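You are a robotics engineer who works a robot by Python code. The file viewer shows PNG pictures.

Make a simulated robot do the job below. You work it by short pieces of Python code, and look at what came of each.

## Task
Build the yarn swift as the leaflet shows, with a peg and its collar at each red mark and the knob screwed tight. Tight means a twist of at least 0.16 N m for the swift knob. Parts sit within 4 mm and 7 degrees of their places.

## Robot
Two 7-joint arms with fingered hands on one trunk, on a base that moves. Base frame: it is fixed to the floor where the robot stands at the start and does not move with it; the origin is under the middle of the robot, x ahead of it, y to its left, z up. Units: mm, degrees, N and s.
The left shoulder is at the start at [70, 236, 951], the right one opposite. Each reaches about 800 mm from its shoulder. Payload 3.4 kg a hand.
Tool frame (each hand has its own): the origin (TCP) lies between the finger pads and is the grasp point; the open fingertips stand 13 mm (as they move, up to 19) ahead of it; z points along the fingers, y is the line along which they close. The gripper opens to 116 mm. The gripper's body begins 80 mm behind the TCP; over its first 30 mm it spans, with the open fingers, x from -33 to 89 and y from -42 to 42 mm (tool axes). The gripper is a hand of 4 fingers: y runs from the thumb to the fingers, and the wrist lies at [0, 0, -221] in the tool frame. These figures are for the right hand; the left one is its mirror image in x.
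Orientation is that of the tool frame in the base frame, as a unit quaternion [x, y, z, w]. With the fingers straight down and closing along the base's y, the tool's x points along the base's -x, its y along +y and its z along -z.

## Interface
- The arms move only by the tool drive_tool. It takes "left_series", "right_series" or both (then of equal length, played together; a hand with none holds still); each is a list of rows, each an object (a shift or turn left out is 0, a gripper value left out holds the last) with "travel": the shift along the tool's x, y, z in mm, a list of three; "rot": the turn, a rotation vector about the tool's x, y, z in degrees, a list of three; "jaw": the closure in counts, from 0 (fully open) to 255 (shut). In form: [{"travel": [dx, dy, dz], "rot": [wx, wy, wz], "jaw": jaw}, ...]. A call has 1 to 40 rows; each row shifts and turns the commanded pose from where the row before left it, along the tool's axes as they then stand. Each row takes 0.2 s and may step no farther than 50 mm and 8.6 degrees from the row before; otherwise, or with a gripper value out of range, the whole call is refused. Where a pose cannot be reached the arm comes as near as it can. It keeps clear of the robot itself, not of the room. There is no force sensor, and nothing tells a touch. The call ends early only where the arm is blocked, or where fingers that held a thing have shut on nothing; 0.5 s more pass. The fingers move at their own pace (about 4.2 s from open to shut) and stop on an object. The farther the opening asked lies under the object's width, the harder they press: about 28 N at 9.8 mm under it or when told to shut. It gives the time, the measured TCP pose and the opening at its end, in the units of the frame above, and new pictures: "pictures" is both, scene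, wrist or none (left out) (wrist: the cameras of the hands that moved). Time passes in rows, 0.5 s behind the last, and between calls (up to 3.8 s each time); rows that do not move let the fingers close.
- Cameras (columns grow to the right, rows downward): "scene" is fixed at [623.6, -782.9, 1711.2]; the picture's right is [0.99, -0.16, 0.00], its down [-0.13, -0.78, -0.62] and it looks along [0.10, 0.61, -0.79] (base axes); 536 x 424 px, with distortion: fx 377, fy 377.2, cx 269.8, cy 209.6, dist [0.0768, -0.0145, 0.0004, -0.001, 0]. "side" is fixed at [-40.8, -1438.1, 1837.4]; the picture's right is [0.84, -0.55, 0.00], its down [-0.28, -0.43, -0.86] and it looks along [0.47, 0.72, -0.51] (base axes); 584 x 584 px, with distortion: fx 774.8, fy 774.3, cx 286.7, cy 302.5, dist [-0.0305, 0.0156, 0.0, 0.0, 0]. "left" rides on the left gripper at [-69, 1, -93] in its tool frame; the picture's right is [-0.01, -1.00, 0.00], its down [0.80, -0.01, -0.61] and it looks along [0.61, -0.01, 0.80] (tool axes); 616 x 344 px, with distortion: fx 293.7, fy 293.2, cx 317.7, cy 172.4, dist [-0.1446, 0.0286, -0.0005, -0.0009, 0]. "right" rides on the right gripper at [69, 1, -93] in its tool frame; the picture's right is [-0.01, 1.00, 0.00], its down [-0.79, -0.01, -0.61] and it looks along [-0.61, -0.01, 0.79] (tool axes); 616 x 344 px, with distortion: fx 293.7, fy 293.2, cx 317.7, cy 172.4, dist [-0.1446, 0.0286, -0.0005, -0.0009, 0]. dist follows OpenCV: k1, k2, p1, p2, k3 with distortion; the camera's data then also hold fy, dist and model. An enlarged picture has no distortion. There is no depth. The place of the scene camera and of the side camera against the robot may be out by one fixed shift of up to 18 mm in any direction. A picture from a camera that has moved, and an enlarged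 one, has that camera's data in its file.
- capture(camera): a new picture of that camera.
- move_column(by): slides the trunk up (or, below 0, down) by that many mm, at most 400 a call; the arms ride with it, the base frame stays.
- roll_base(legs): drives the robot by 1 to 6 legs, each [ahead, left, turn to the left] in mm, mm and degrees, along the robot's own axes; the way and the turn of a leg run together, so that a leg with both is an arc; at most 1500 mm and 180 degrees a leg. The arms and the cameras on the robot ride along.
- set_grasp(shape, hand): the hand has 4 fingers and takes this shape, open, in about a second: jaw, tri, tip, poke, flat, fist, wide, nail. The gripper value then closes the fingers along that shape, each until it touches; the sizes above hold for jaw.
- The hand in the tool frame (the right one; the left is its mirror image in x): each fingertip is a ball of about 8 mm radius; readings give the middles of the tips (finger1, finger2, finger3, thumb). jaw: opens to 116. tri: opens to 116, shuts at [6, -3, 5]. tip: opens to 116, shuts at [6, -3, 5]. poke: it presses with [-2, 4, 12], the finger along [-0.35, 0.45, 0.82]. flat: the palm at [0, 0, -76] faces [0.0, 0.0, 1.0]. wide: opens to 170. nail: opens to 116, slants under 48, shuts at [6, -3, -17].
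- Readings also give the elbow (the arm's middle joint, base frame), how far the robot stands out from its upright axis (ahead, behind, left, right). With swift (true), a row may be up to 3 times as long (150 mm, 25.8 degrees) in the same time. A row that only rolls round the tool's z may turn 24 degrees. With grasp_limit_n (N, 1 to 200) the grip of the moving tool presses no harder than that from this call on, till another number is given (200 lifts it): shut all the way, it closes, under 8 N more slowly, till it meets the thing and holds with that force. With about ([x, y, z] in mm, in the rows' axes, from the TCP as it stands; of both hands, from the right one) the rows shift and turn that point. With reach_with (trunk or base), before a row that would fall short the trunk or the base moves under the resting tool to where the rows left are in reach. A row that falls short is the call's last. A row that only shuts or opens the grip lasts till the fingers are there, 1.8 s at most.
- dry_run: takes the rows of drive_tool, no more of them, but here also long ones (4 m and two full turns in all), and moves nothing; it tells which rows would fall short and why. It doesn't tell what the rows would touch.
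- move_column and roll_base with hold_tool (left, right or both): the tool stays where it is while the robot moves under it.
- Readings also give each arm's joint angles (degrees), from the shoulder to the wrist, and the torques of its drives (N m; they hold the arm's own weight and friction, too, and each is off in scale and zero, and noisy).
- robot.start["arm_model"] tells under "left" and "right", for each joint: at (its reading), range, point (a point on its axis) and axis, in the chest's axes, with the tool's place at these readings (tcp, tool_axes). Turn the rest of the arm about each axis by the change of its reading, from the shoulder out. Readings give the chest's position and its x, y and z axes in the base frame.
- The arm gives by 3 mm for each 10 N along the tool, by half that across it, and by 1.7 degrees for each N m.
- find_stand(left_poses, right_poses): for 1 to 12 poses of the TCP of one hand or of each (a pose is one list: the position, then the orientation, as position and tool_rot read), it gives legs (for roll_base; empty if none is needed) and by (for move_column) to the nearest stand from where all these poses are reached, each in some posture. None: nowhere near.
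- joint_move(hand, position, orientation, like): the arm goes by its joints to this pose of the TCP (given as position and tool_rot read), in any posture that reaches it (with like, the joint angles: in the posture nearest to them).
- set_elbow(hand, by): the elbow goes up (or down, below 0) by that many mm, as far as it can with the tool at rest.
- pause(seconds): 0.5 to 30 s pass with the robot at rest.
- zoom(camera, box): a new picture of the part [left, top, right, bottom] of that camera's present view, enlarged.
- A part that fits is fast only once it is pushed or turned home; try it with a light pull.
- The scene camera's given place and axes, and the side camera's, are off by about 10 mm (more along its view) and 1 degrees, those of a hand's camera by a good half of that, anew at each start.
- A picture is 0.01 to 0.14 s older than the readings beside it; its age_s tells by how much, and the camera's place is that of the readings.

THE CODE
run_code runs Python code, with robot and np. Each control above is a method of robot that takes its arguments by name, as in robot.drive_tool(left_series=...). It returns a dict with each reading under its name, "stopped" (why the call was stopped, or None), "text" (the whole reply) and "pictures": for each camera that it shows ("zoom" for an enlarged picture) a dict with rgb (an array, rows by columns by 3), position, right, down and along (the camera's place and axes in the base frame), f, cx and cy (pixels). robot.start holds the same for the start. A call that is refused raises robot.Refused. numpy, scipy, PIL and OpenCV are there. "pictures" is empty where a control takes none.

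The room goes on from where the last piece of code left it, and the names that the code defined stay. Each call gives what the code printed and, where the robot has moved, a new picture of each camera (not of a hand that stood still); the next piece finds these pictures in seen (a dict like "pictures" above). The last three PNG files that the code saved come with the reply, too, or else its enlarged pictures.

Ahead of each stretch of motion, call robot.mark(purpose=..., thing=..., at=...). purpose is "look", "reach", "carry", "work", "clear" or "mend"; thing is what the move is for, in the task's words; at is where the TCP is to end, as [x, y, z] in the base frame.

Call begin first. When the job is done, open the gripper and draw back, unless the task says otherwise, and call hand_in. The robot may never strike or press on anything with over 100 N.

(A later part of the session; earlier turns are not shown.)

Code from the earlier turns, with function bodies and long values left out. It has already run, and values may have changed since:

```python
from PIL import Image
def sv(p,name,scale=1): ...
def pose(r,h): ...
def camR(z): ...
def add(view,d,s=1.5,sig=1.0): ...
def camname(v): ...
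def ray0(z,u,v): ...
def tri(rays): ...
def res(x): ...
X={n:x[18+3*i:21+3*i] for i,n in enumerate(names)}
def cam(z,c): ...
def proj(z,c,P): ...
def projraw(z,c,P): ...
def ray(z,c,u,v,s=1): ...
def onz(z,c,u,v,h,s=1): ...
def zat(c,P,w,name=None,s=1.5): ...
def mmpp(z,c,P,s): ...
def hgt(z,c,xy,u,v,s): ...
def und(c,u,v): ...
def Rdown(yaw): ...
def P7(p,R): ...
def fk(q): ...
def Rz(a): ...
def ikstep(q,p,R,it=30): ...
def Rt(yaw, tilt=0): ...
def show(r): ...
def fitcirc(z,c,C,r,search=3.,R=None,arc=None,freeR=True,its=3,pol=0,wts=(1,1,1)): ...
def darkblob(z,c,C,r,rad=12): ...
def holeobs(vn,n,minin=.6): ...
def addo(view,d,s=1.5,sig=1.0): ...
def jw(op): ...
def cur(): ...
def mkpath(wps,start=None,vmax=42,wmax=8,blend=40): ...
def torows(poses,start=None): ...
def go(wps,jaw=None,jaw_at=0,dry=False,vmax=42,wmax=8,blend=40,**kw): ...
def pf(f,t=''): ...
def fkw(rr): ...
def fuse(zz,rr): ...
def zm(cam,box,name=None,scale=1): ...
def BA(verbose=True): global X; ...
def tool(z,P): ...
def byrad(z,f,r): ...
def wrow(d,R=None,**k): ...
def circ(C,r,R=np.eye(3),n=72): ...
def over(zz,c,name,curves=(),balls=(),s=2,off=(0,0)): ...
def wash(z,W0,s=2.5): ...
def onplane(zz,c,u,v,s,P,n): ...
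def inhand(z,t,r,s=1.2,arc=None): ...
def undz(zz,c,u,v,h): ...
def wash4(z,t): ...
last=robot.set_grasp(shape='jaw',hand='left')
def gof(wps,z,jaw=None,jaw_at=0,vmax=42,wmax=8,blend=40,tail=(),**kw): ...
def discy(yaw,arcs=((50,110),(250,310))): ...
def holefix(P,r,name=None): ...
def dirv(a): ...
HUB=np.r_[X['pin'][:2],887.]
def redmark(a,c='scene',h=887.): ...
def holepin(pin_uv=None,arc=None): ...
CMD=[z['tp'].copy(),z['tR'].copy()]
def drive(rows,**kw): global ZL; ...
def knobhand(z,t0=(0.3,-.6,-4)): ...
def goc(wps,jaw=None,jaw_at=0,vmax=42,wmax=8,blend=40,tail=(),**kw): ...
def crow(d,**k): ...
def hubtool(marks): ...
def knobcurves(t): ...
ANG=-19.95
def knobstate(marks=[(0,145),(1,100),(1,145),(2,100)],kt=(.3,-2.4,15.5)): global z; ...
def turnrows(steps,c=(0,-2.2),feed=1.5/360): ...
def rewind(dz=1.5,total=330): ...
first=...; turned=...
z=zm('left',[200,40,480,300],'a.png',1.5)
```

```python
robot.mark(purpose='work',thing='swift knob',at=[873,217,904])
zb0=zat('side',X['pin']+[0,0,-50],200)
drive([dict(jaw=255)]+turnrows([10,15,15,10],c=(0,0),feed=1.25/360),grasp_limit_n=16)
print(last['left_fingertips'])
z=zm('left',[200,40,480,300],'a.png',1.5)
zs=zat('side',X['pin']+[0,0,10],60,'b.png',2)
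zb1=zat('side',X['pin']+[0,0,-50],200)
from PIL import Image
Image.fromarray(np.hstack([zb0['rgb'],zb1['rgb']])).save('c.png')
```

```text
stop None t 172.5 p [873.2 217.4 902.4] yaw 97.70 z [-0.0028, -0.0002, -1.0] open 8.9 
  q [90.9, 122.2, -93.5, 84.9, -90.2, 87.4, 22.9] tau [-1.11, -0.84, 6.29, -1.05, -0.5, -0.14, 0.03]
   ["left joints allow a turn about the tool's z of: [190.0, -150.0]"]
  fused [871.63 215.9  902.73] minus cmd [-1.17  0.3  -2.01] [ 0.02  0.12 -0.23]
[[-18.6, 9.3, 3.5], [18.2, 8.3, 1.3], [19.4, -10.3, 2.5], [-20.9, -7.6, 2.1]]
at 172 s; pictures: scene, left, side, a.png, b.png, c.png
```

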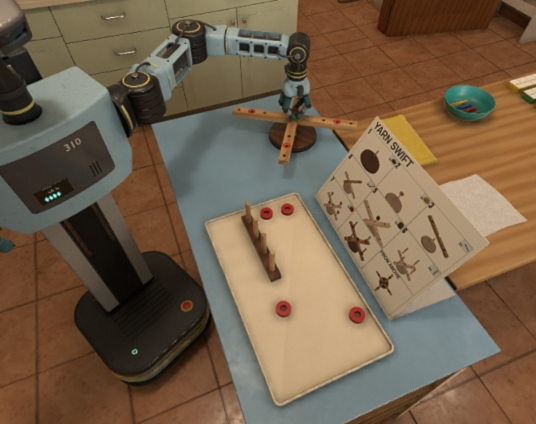

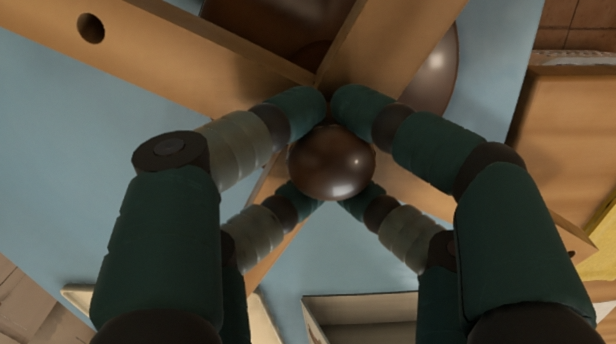

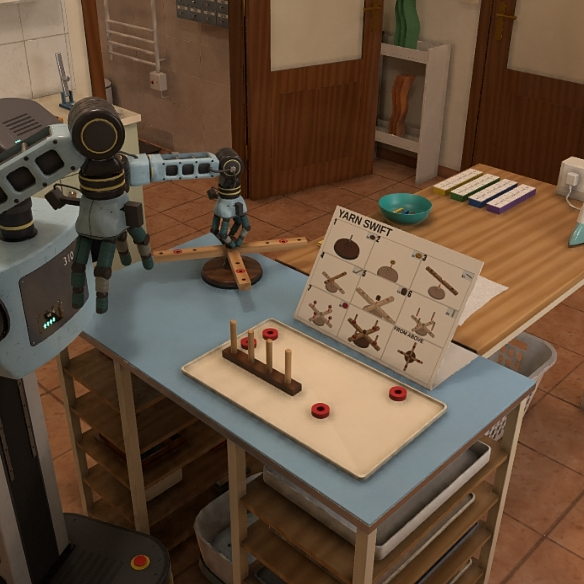

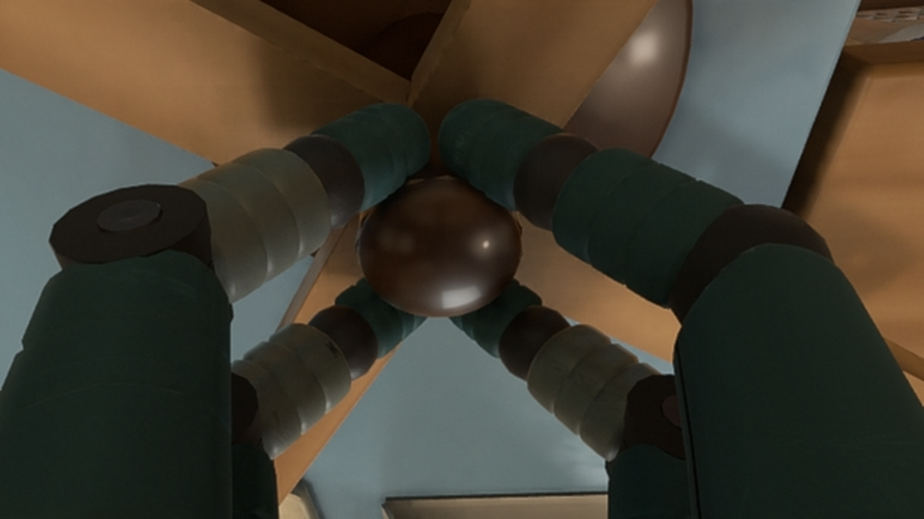

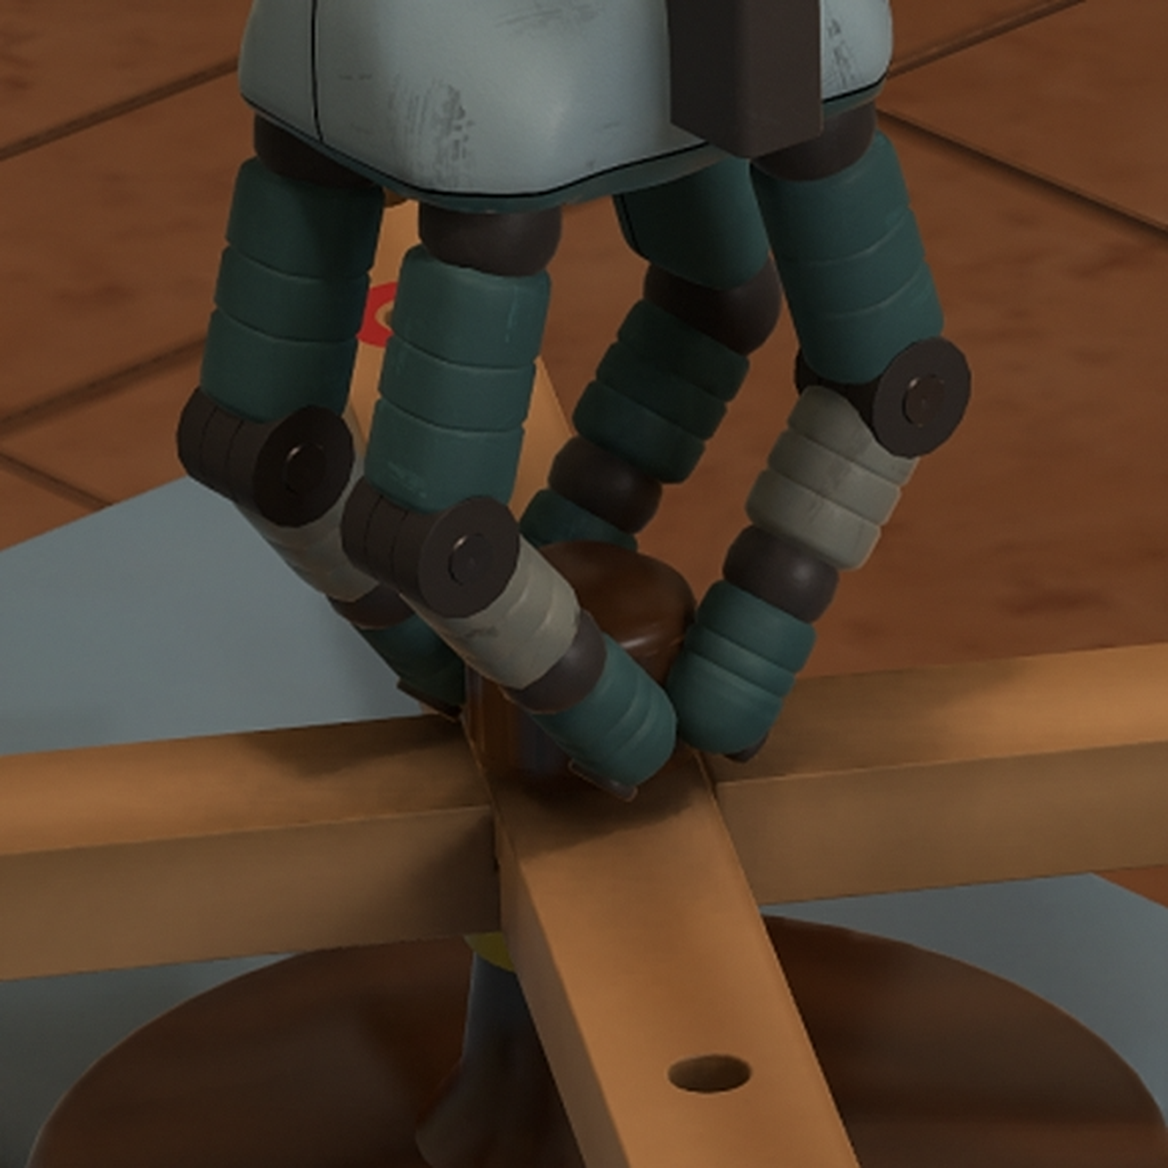

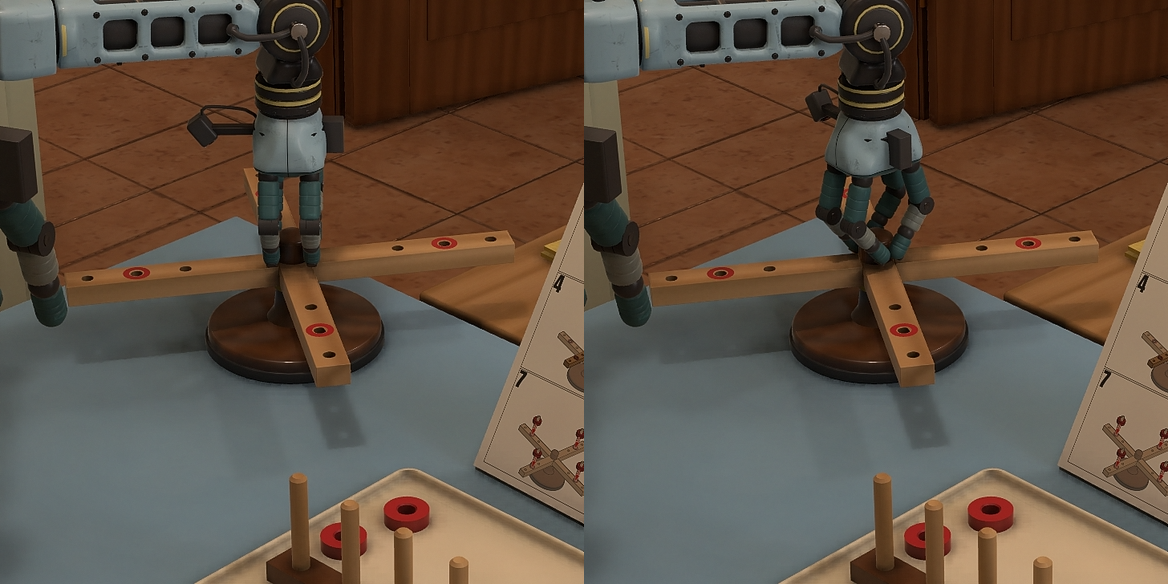

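```python
def turn_until(maxdeg,step=45,thr=0.13):
    done=0
    while done<maxdeg-1:
        s=min(step,maxdeg-done)
        drive(turnrows([s*.28,s*.44,s*.28],c=(0,0),feed=1.25/360));done+=s
        print('   tips',last['left_fingertips'])
        if abs(last['left_joint torques'][6]-0.02)>thr or last['stopped']: break
    return done
print(turn_until(186,62))
z=zm('left',[200,40,480,300],'a.png',1.5)
zs=zat('side',X['pin']+[0,0,10],60,'b.png',2)
zb1=zat('side',X['pin']+[0,0,-50],200)
Image.fromarray(np.hstack([zb0['rgb'],zb1['rgb']])).save('c.png')
```

```text
Traceback (most recent call last):
  File "code87", line 9, in <module>
    print(turn_until(186,62))
          ~~~~~~~~~~^^^^^^^^
  File "code87", line 5, in turn_until
    drive(turnrows([s*.28,s*.44,s*.28],c=(0,0),feed=1.25/360));done+=s
    ~~~~~^^^^^^^^^^^^^^^^^^^^^^^^^^^^^^^^^^^^^^^^^^^^^^^^^^^^^
  File "code69", line 6, in drive
    r=_drive0(rows,**kw)
  File "code18", line 36, in drive
    last=robot.drive_tool(left_series=rows,**kw);p,R=cur()
Refused: row 2 steps farther than a row can; nothing moved
at 172 s; pictures: scene, side
```

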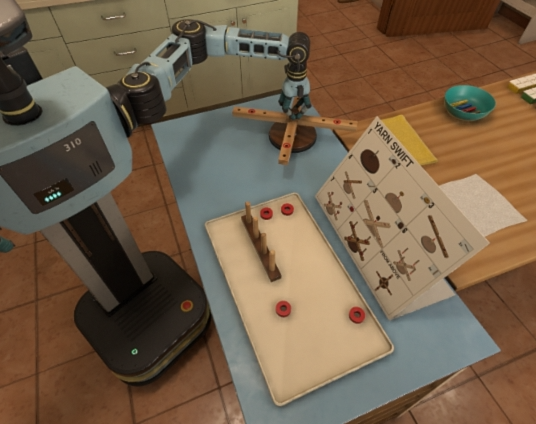

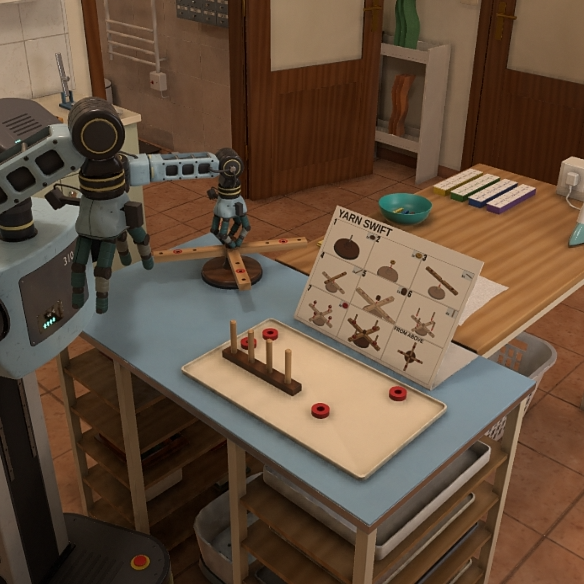

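```python
def turn_until(maxdeg,step=45,thr=0.13):
    done=0
    while done<maxdeg-1:
        s=min(step,maxdeg-done)
        drive(turnrows([s*.2,s*.3,s*.3,s*.2],c=(0,0),feed=1.25/360));done+=s
        print('   tips',last['left_fingertips'])
        if abs(last['left_joint torques'][6]-0.02)>thr or last['stopped']: break
    return done
print(turn_until(186,62))
z=zm('left',[200,40,480,300],'a.png',1.5)
zs=zat('side',X['pin']+[0,0,10],60,'b.png',2)
zb1=zat('side',X['pin']+[0,0,-50],200)
Image.fromarray(np.hstack([zb0['rgb'],zb1['rgb']])).save('c.png')
```

```text
stop None t 173.9 p [872.9 217.8 902.1] yaw 35.75 z [-0.0069, 0.002, -1.0] open 6.9 
  q [89.5, 122.0, -92.5, 84.6, -89.4, 87.4, -39.3] tau [0.79, -1.32, 7.51, -0.54, 0.1, -0.93, -0.12]
   ["left joints allow a turn about the tool's z of: [130.0, -210.0]"]
  fused [872.25 217.61 902.16] minus cmd [-0.55  2.01 -2.37] [ 0.05  0.36 -0.28]
   tips [[-19.2, 10.3, 4.5], [19.4, 5.8, 1.6], [19.5, -9.2, 2.8], [-20.0, -5.9, 1.8]]
62
at 174 s; pictures: scene, left, side, a.png, b.png, c.png
```

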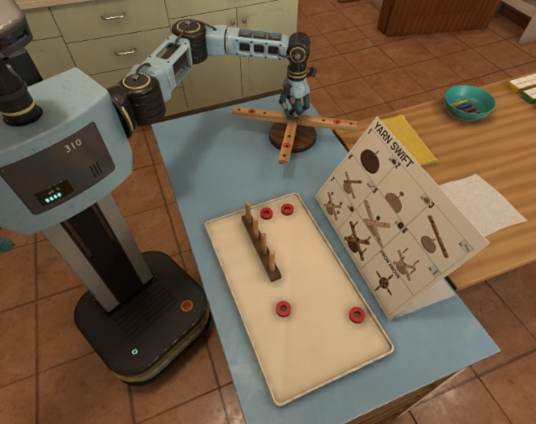

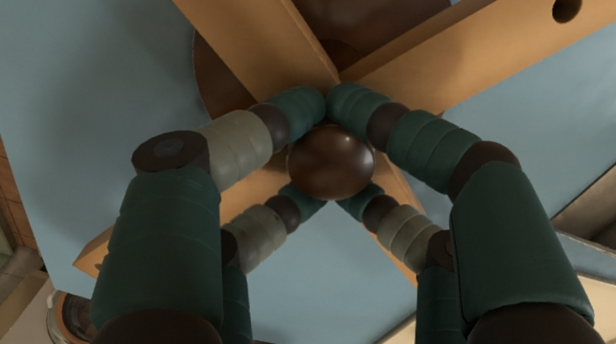

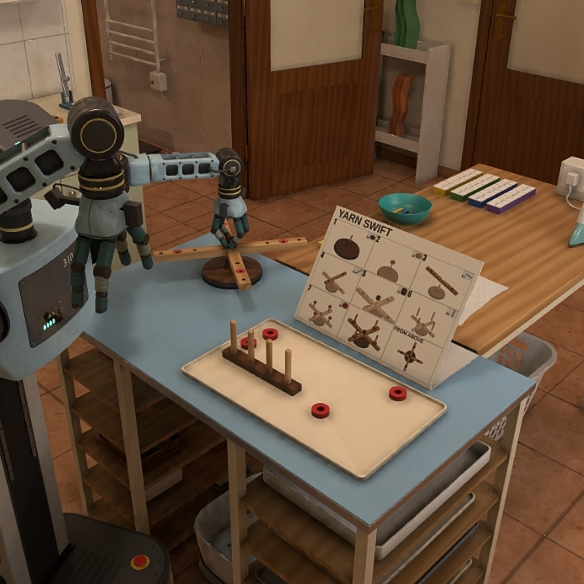

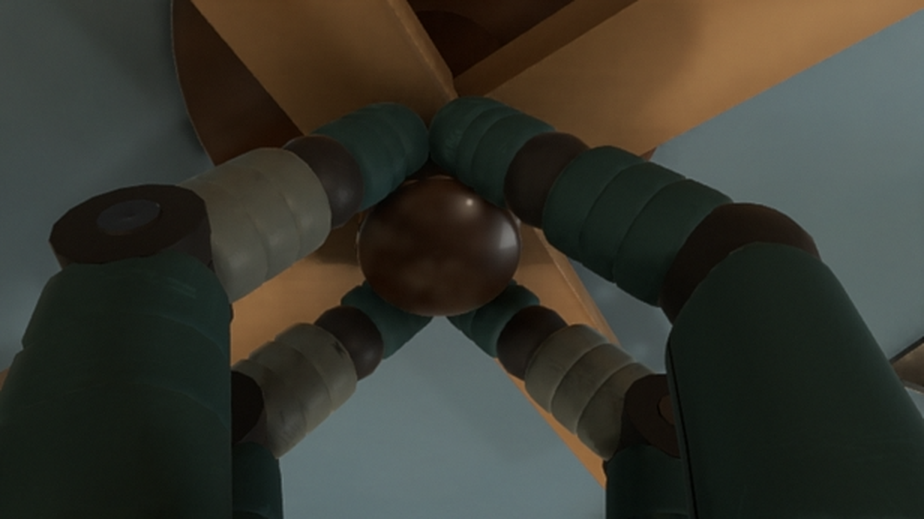

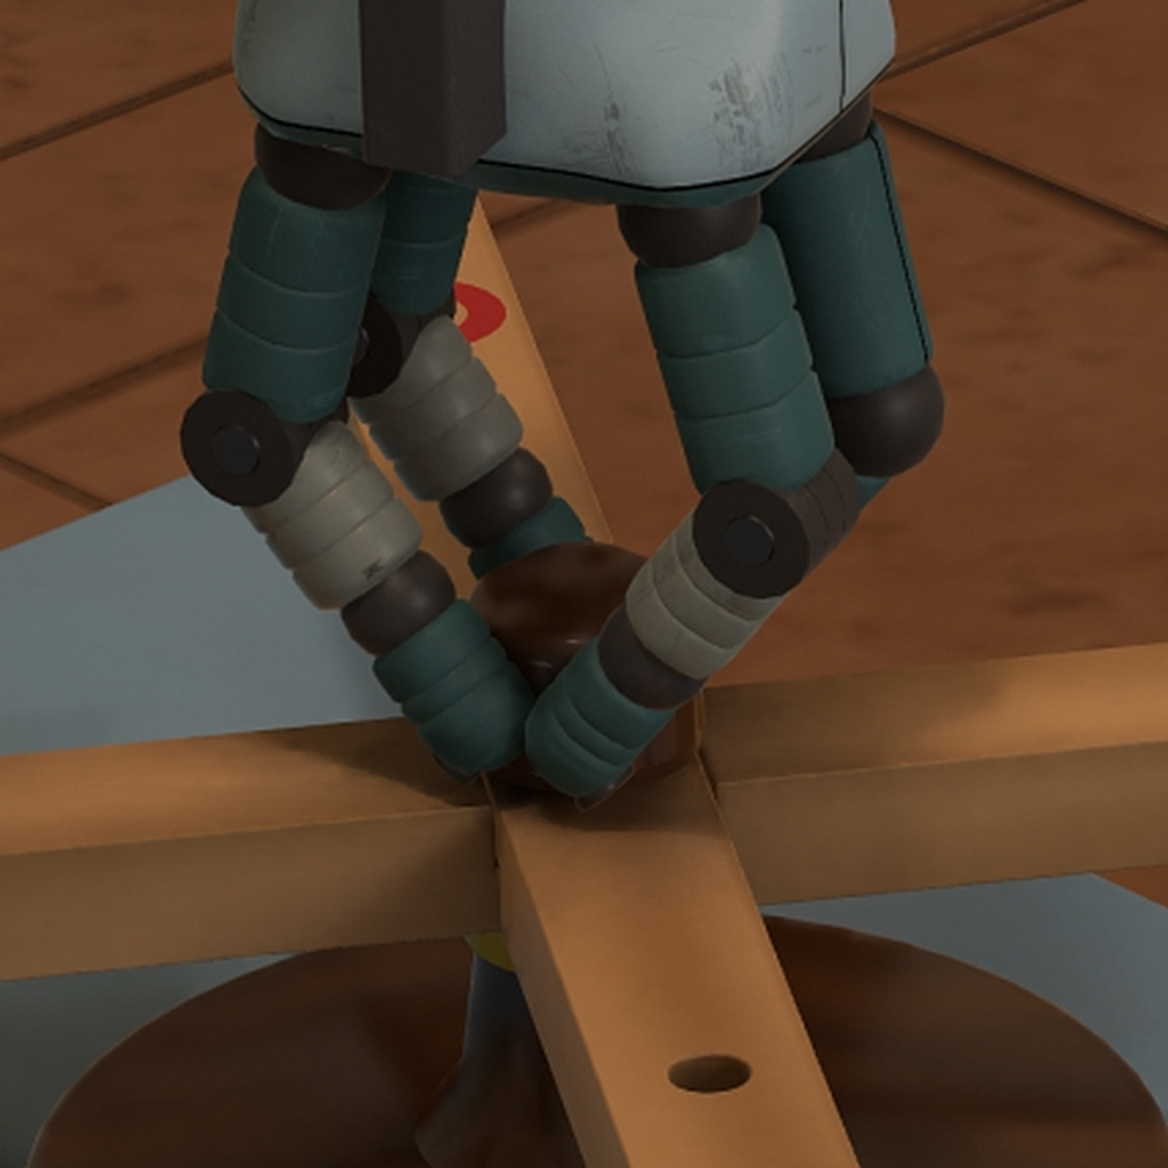

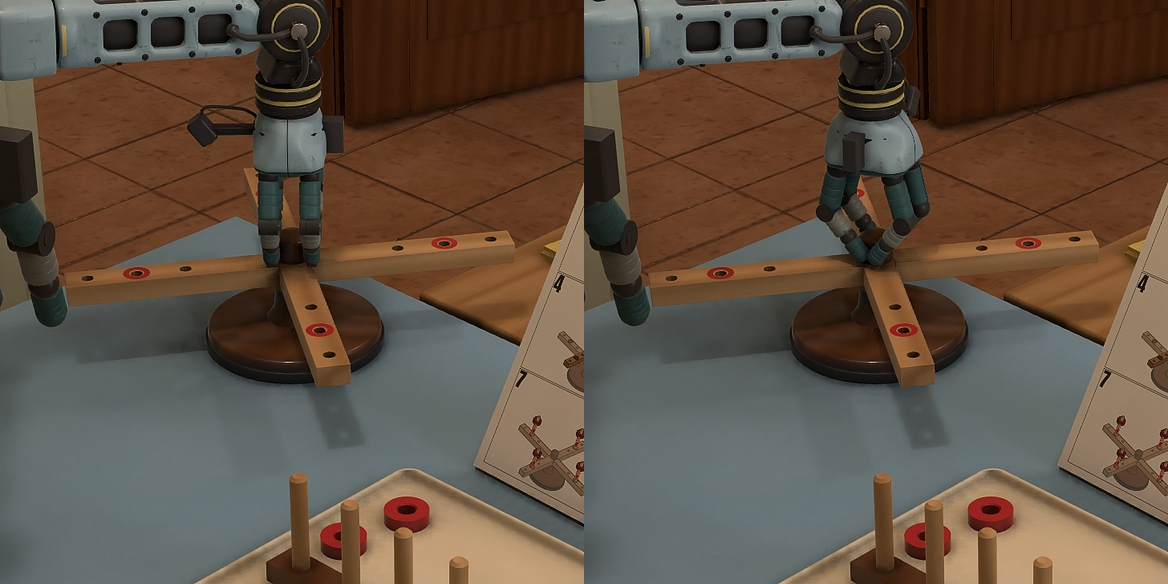

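```python
rows=turnrows([6,8,6],c=(0,0),feed=1.25/360)
rows[0]['travel'][2]+=0.8;rows[1]['travel'][2]+=0.7
drive(rows,grasp_limit_n=22);print(last['left_fingertips'])
r=robot.capture(camera='left');print(r.keys())
z=zm('left',[260,90,410,220],'a.png',1.5)
zs=zat('side',X['pin']+[0,0,10],60,'b.png',2)
zb1=zat('side',X['pin']+[0,0,-50],200)
Image.fromarray(np.hstack([zb0['rgb'],zb1['rgb']])).save('c.png')
```

```text
stop None t 174.9 p [872.  217.4 900.4] yaw 15.87 z [-0.0048, 0.0054, -1.0] open 4.8 
  q [90.3, 122.2, -93.3, 85.0, -90.3, 87.3, -58.9] tau [0.98, -1.87, 7.47, -0.82, -0.22, -1.33, -0.15]
   ["left joints allow a turn about the tool's z of: [110.0, -230.0]"]
  fused [871.23 217.39 900.49] minus cmd [-1.57  1.79 -2.47] [ 0.28  0.23 -0.11]
[[-18.9, 10.1, 4.1], [18.5, 0.4, 0.0], [18.2, -5.9, 2.1], [-21.1, -2.2, 1.1]]
dict_keys(['stopped', 'text', 'taken', 'pictures'])
at 175 s; pictures: scene, left, side, a.png, b.png, c.png
```

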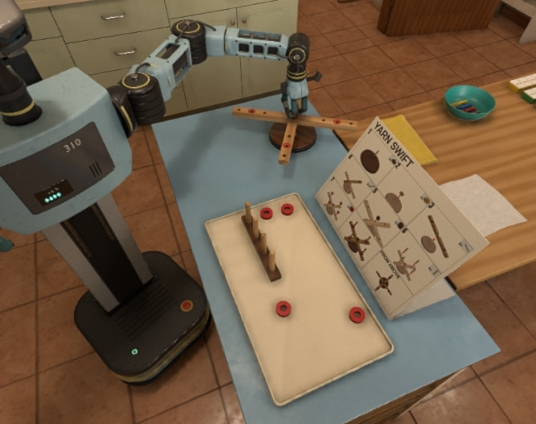

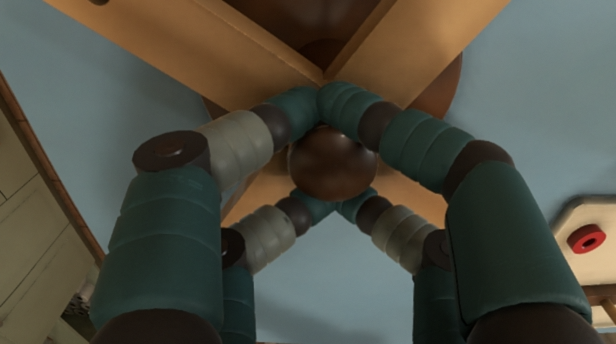

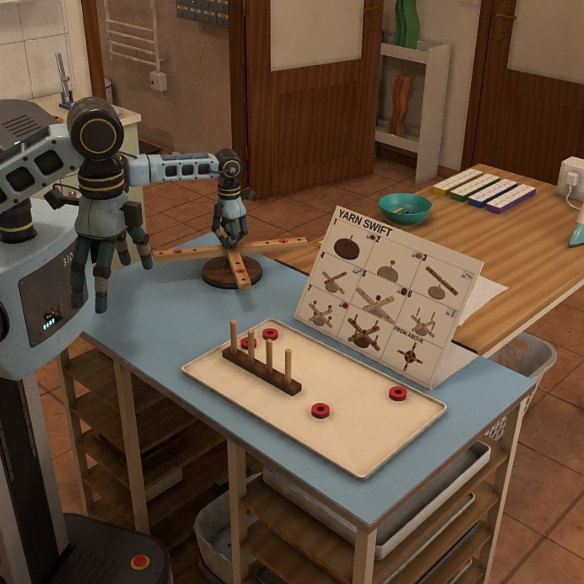

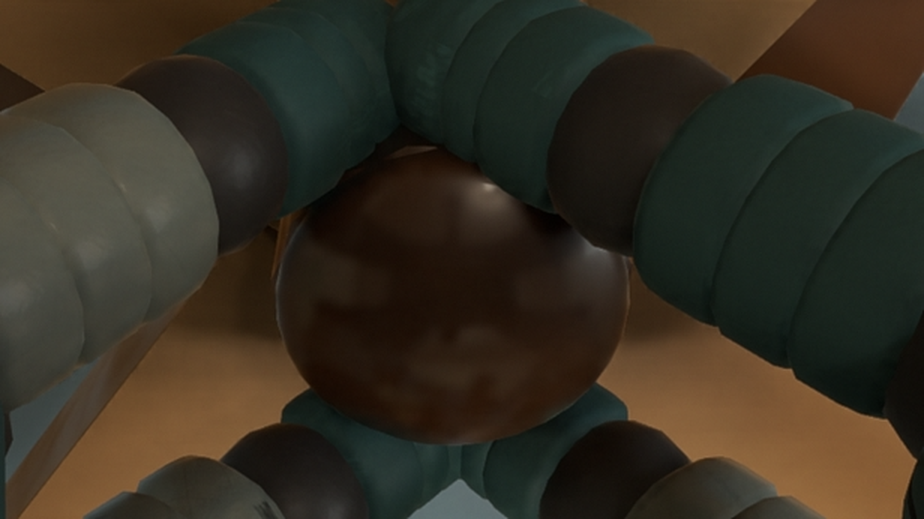

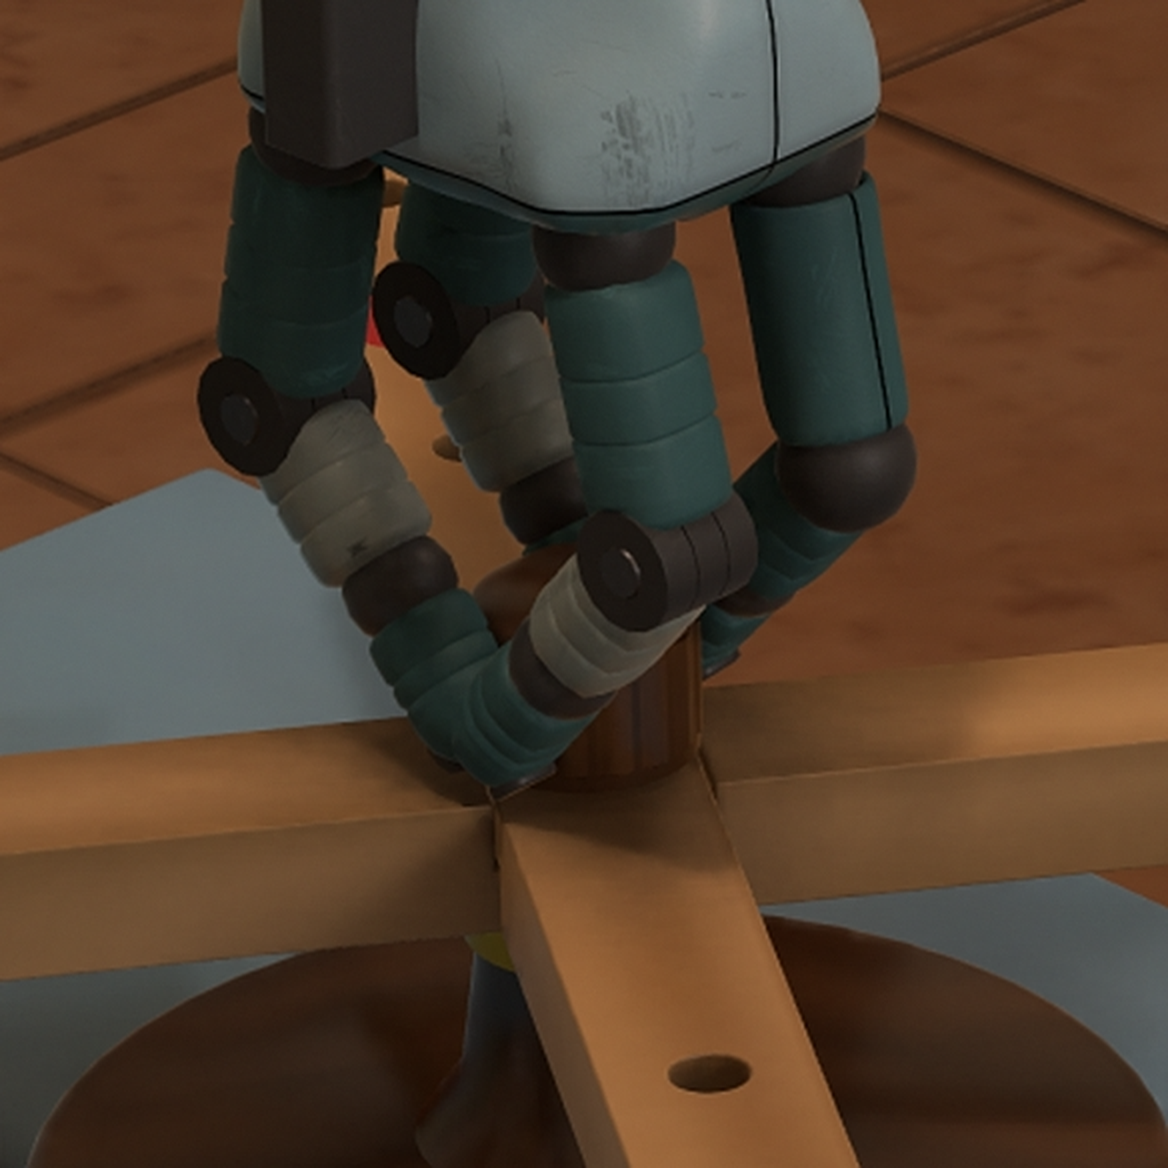

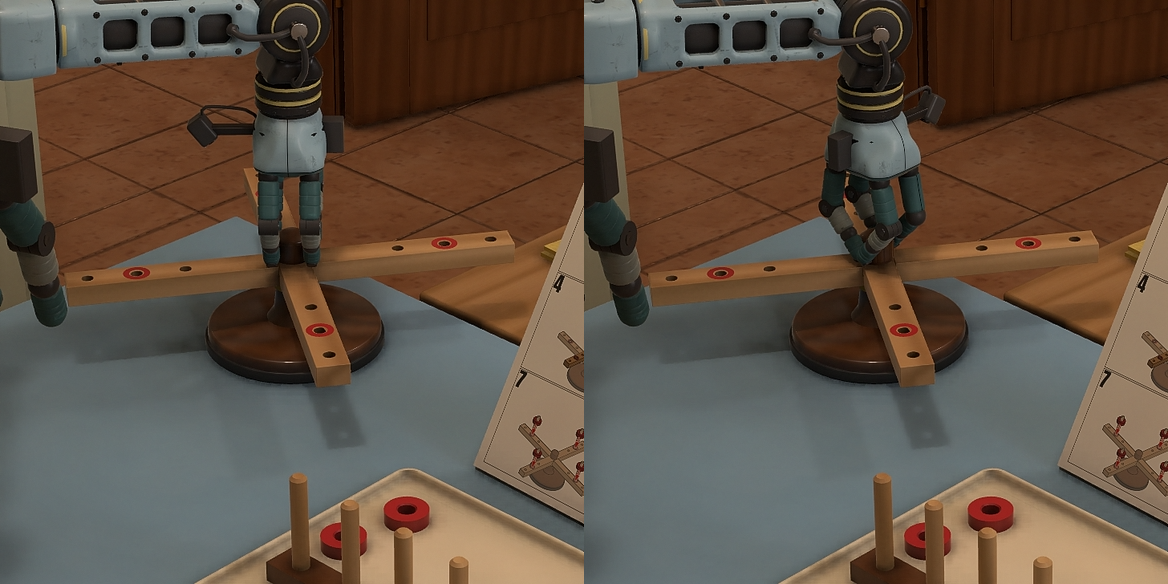

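```python
zk0=z
drive(turnrows([7,10,8],c=(0,0),feed=1.25/360));print(last['left_fingertips'])
z=zm('left',[260,90,410,220])
def enh(a,g=2.2): return np.clip(a.astype(float)*g,0,255).astype(np.uint8)
Image.fromarray(np.hstack([enh(zk0['rgb']),enh(z['rgb'])])).save('a.png')
zs=zat('side',X['pin']+[0,0,10],60,'b.png',2)
```

```text
stop None t 176.1 p [872.6 220.7 902.6] yaw -8.49 z [0.0018, -0.0021, -1.0] open 2.0 
  q [88.8, 122.6, -92.6, 85.0, -89.1, 86.2, -83.7] tau [-0.45, -2.16, 6.31, 0.21, 1.05, -0.68, -0.31]
   ["left joints allow a turn about the tool's z of: [80.0, -250.0]"]
  fused [871.76 220.62 902.32] minus cmd [-1.04  5.02 -0.56] [-0.1  -0.12  0.53]
[[-19.1, 9.5, 5.7], [19.9, -0.9, 0.4], [18.5, -9.4, 4.4], [-21.2, 4.1, -1.9]]
at 176 s; pictures: scene, left, side, a.png, b.png
```

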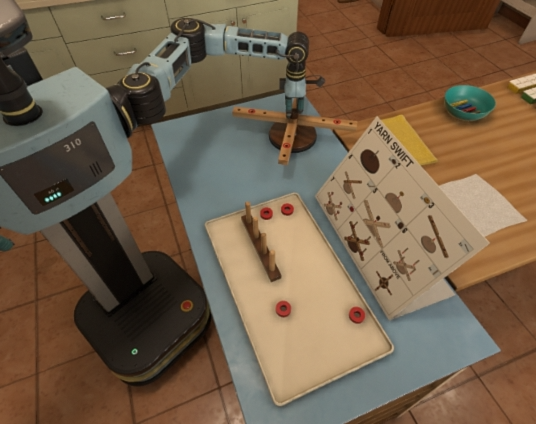

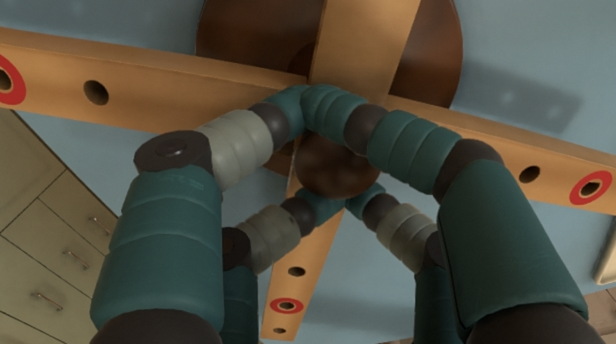

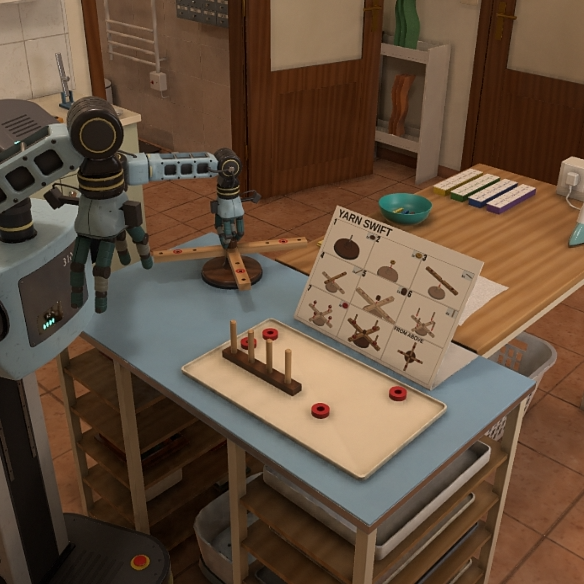

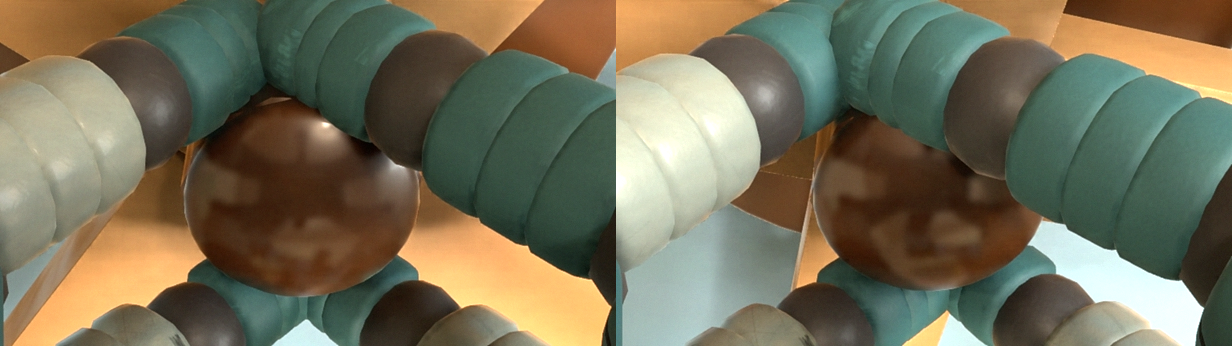

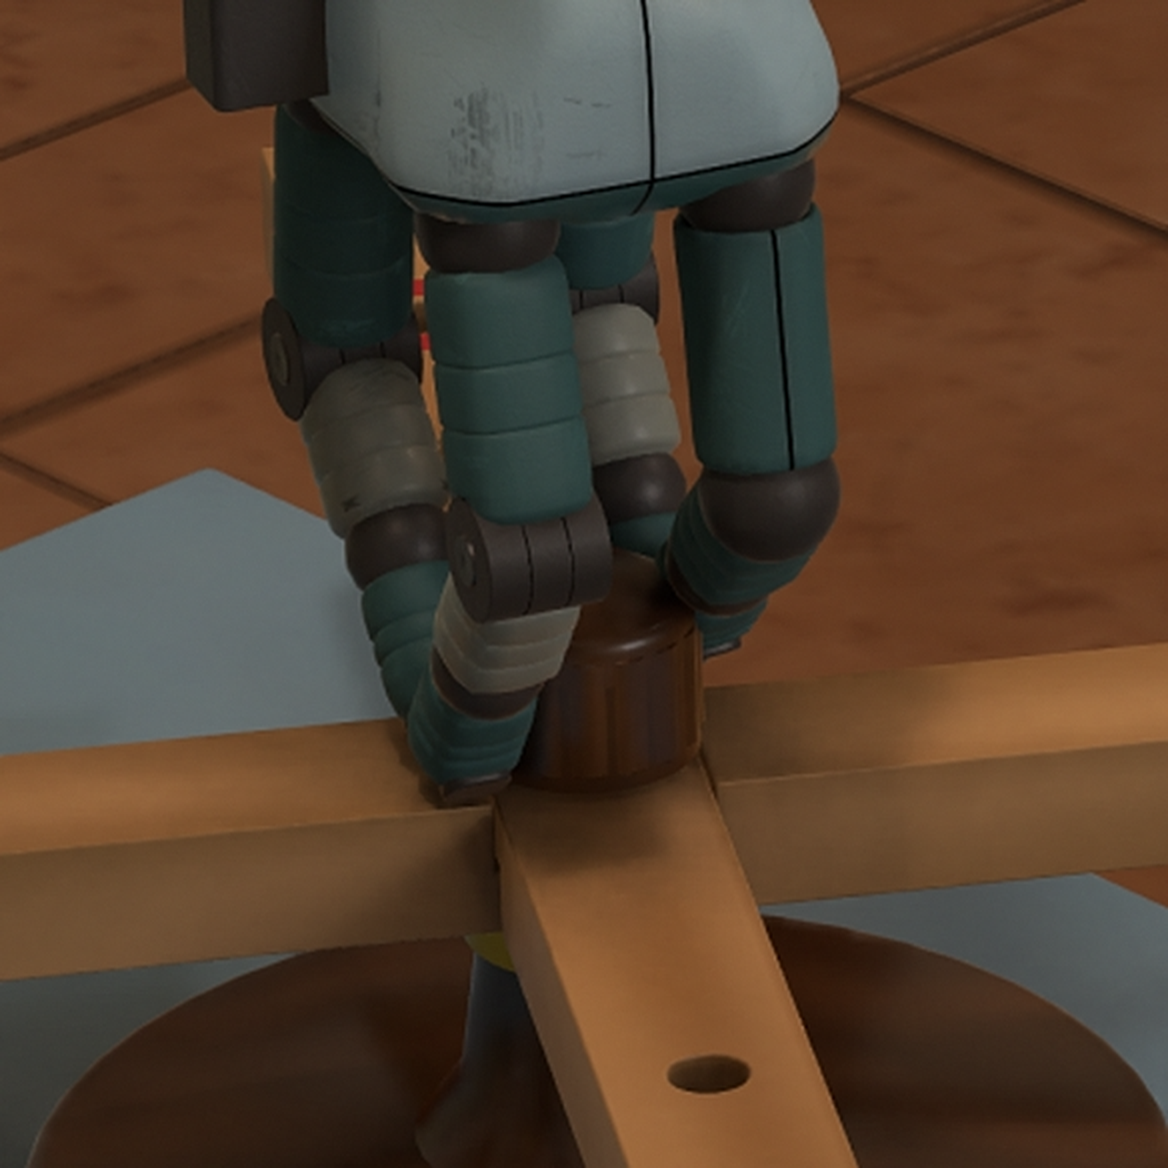

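```python
r=robot.pause(seconds=0.5);print(r['left_joint torques'],r['left_fingertips'])
print(ANG,HUB)
zs=zat('side',(X['P2']+X['P3'])/2+[0,0,-45],100,'a.png',2)
zr=zat('right',(X['P2']+X['P3'])/2+[0,0,-45],150,'b.png',2)
```

```text
[0.14, -2.3, 5.86, 0.37, 1.08, -0.59, -0.31] [[-19.1, 9.5, 5.7], [19.9, -0.9, 0.4], [18.5, -9.4, 4.4], [-20.8, 3.0, -2.0]]
-19.95 [873.21 217.73 887.  ]
at 177 s; pictures: scene, side, a.png, b.png
```

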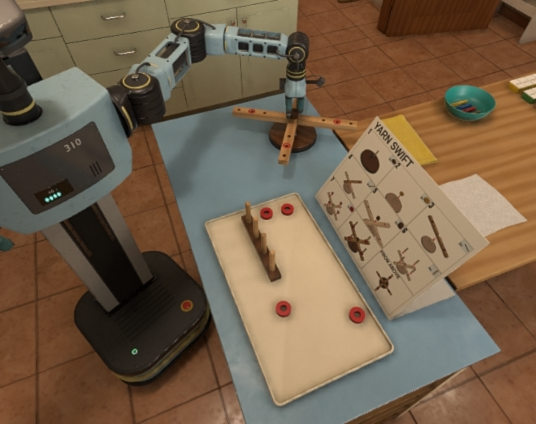

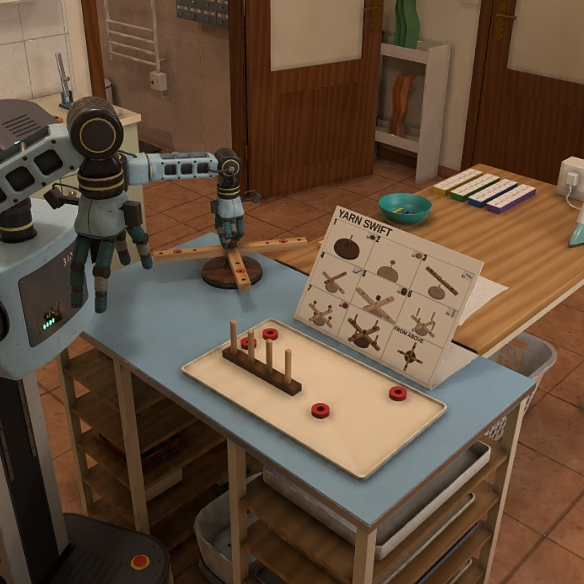

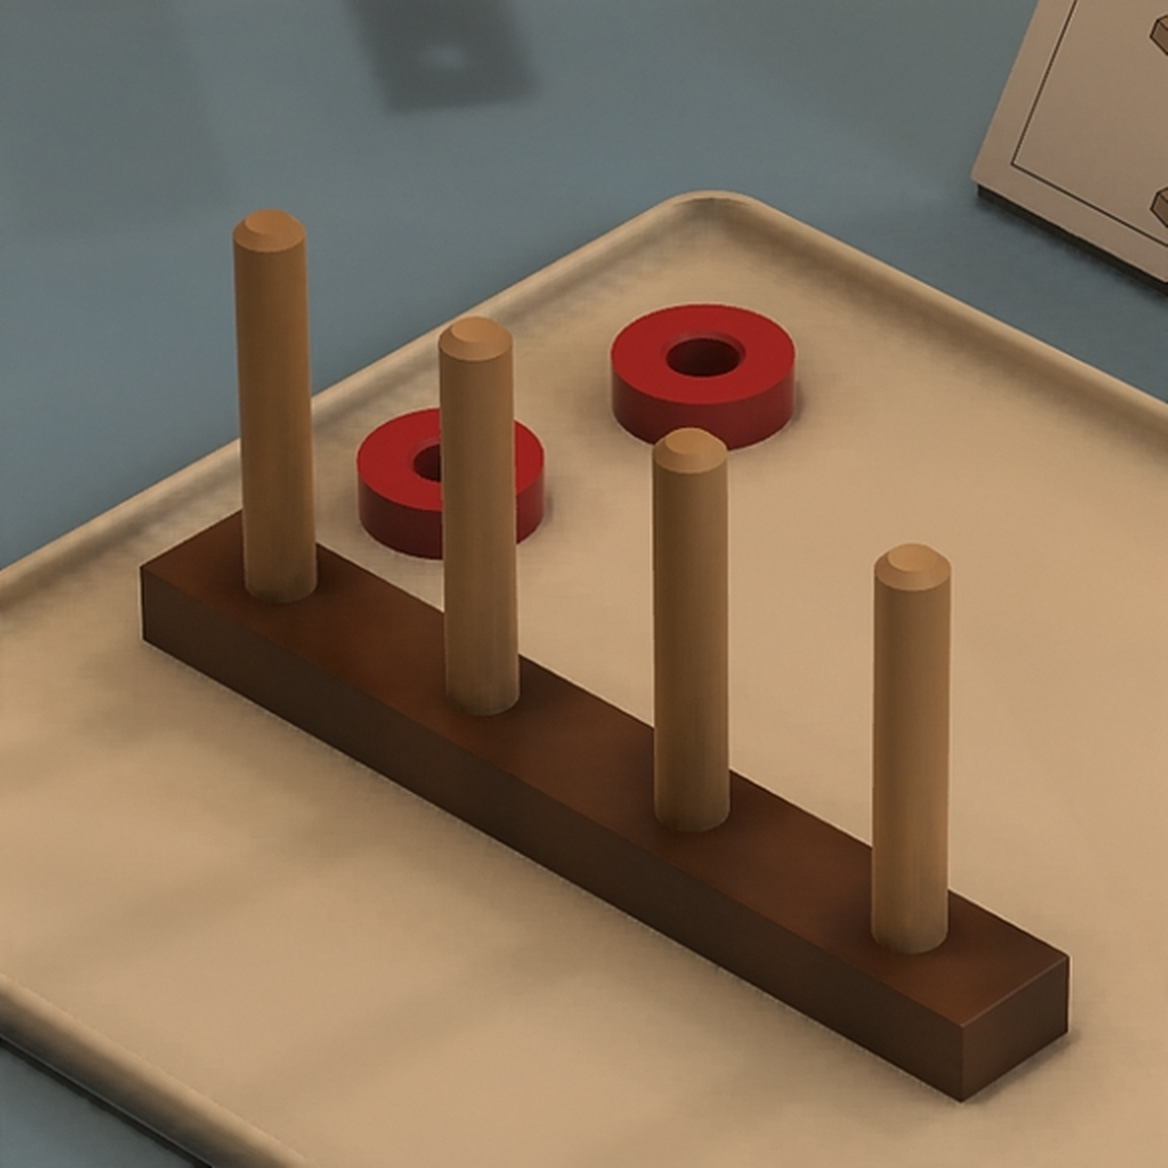

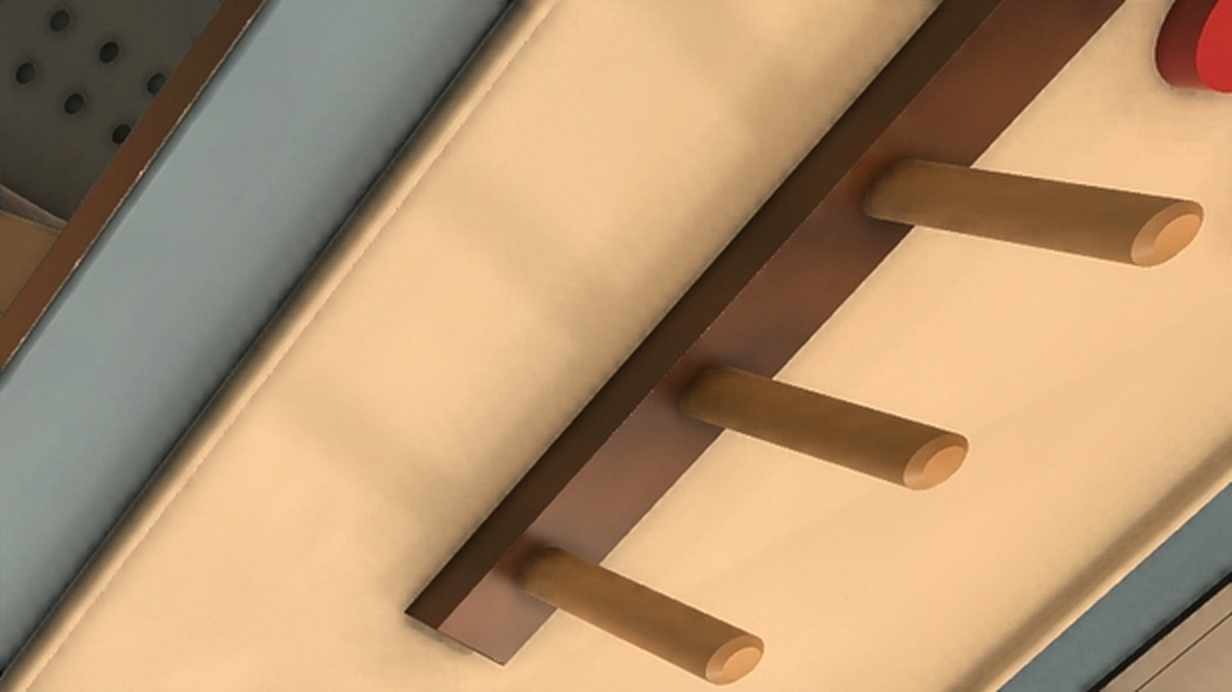

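```python
last=r
OFF=np.array([.8,1.0,-.5])
YP=-76.
def pegtcp(P,z,yaw): return np.r_[P[:2],z]-19*dirv(yaw)
T=pegtcp(X['P1'],885,YP)-OFF
robot.mark(purpose='clear',thing='swift knob',at=[873,217,904])
drive([dict(jaw=jw(30))],grasp_limit_n=12)
robot.mark(purpose='reach',thing='peg',at=[float(a) for a in T])
p0=CMD[0].copy()
goc([(p0+[0,0,60],CMD[1].copy()),(np.r_[T[:2],965],Rt(YP)),(T,Rt(YP))],blend=35)
z=zm('left',[220,0,440,250],'a.png',1.5)
zs=zat('side',X['P1']+[0,0,-25],70,'b.png',1.5)
zr=zat('scene',X['P1']+[0,0,-25],80,'c.png',1.5)
```

```text
stop None t 178.0 p [874.6 217.7 902.7] yaw -9.18 z [-0.004, 0.0003, -1.0] open 31.5 
  q [88.6, 122.1, -92.5, 84.7, -88.9, 86.5, -84.1] tau [-1.8, 0.29, 5.18, -0.72, -0.15, 0.16, 0.07]
   ["left joints allow a turn about the tool's z of: [80.0, -250.0]"]
  fused [873.99 216.93 901.48] minus cmd [ 1.19  1.33 -1.39] [ 0.02  0.21 -0.09]
stop None t 181.5 p [ 665.4 -125.4  882.5] yaw -76.03 z [-0.0023, 0.0068, -1.0] open 31.4 
  q [77.7, 92.4, -87.8, 137.6, -97.1, 83.1, -67.9] tau [5.91, 1.33, 4.14, -0.29, -0.25, 0.15, 0.02]
   ["left joints allow a turn about the tool's z of: [100.0, -240.0]"]
  fused [ 665.6  -126.29  882.88] minus cmd [-2.08  0.6  -2.62] [ 0.36  0.16 -0.01]
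15 [[-18.6, 23.5, 5.0], [19.2, 23.9, 4.7], [19.3, -23.9, 4.9], [-18.9, -22.9, 3.4]]
at 181 s; pictures: scene, left, side, a.png, b.png, c.png
```

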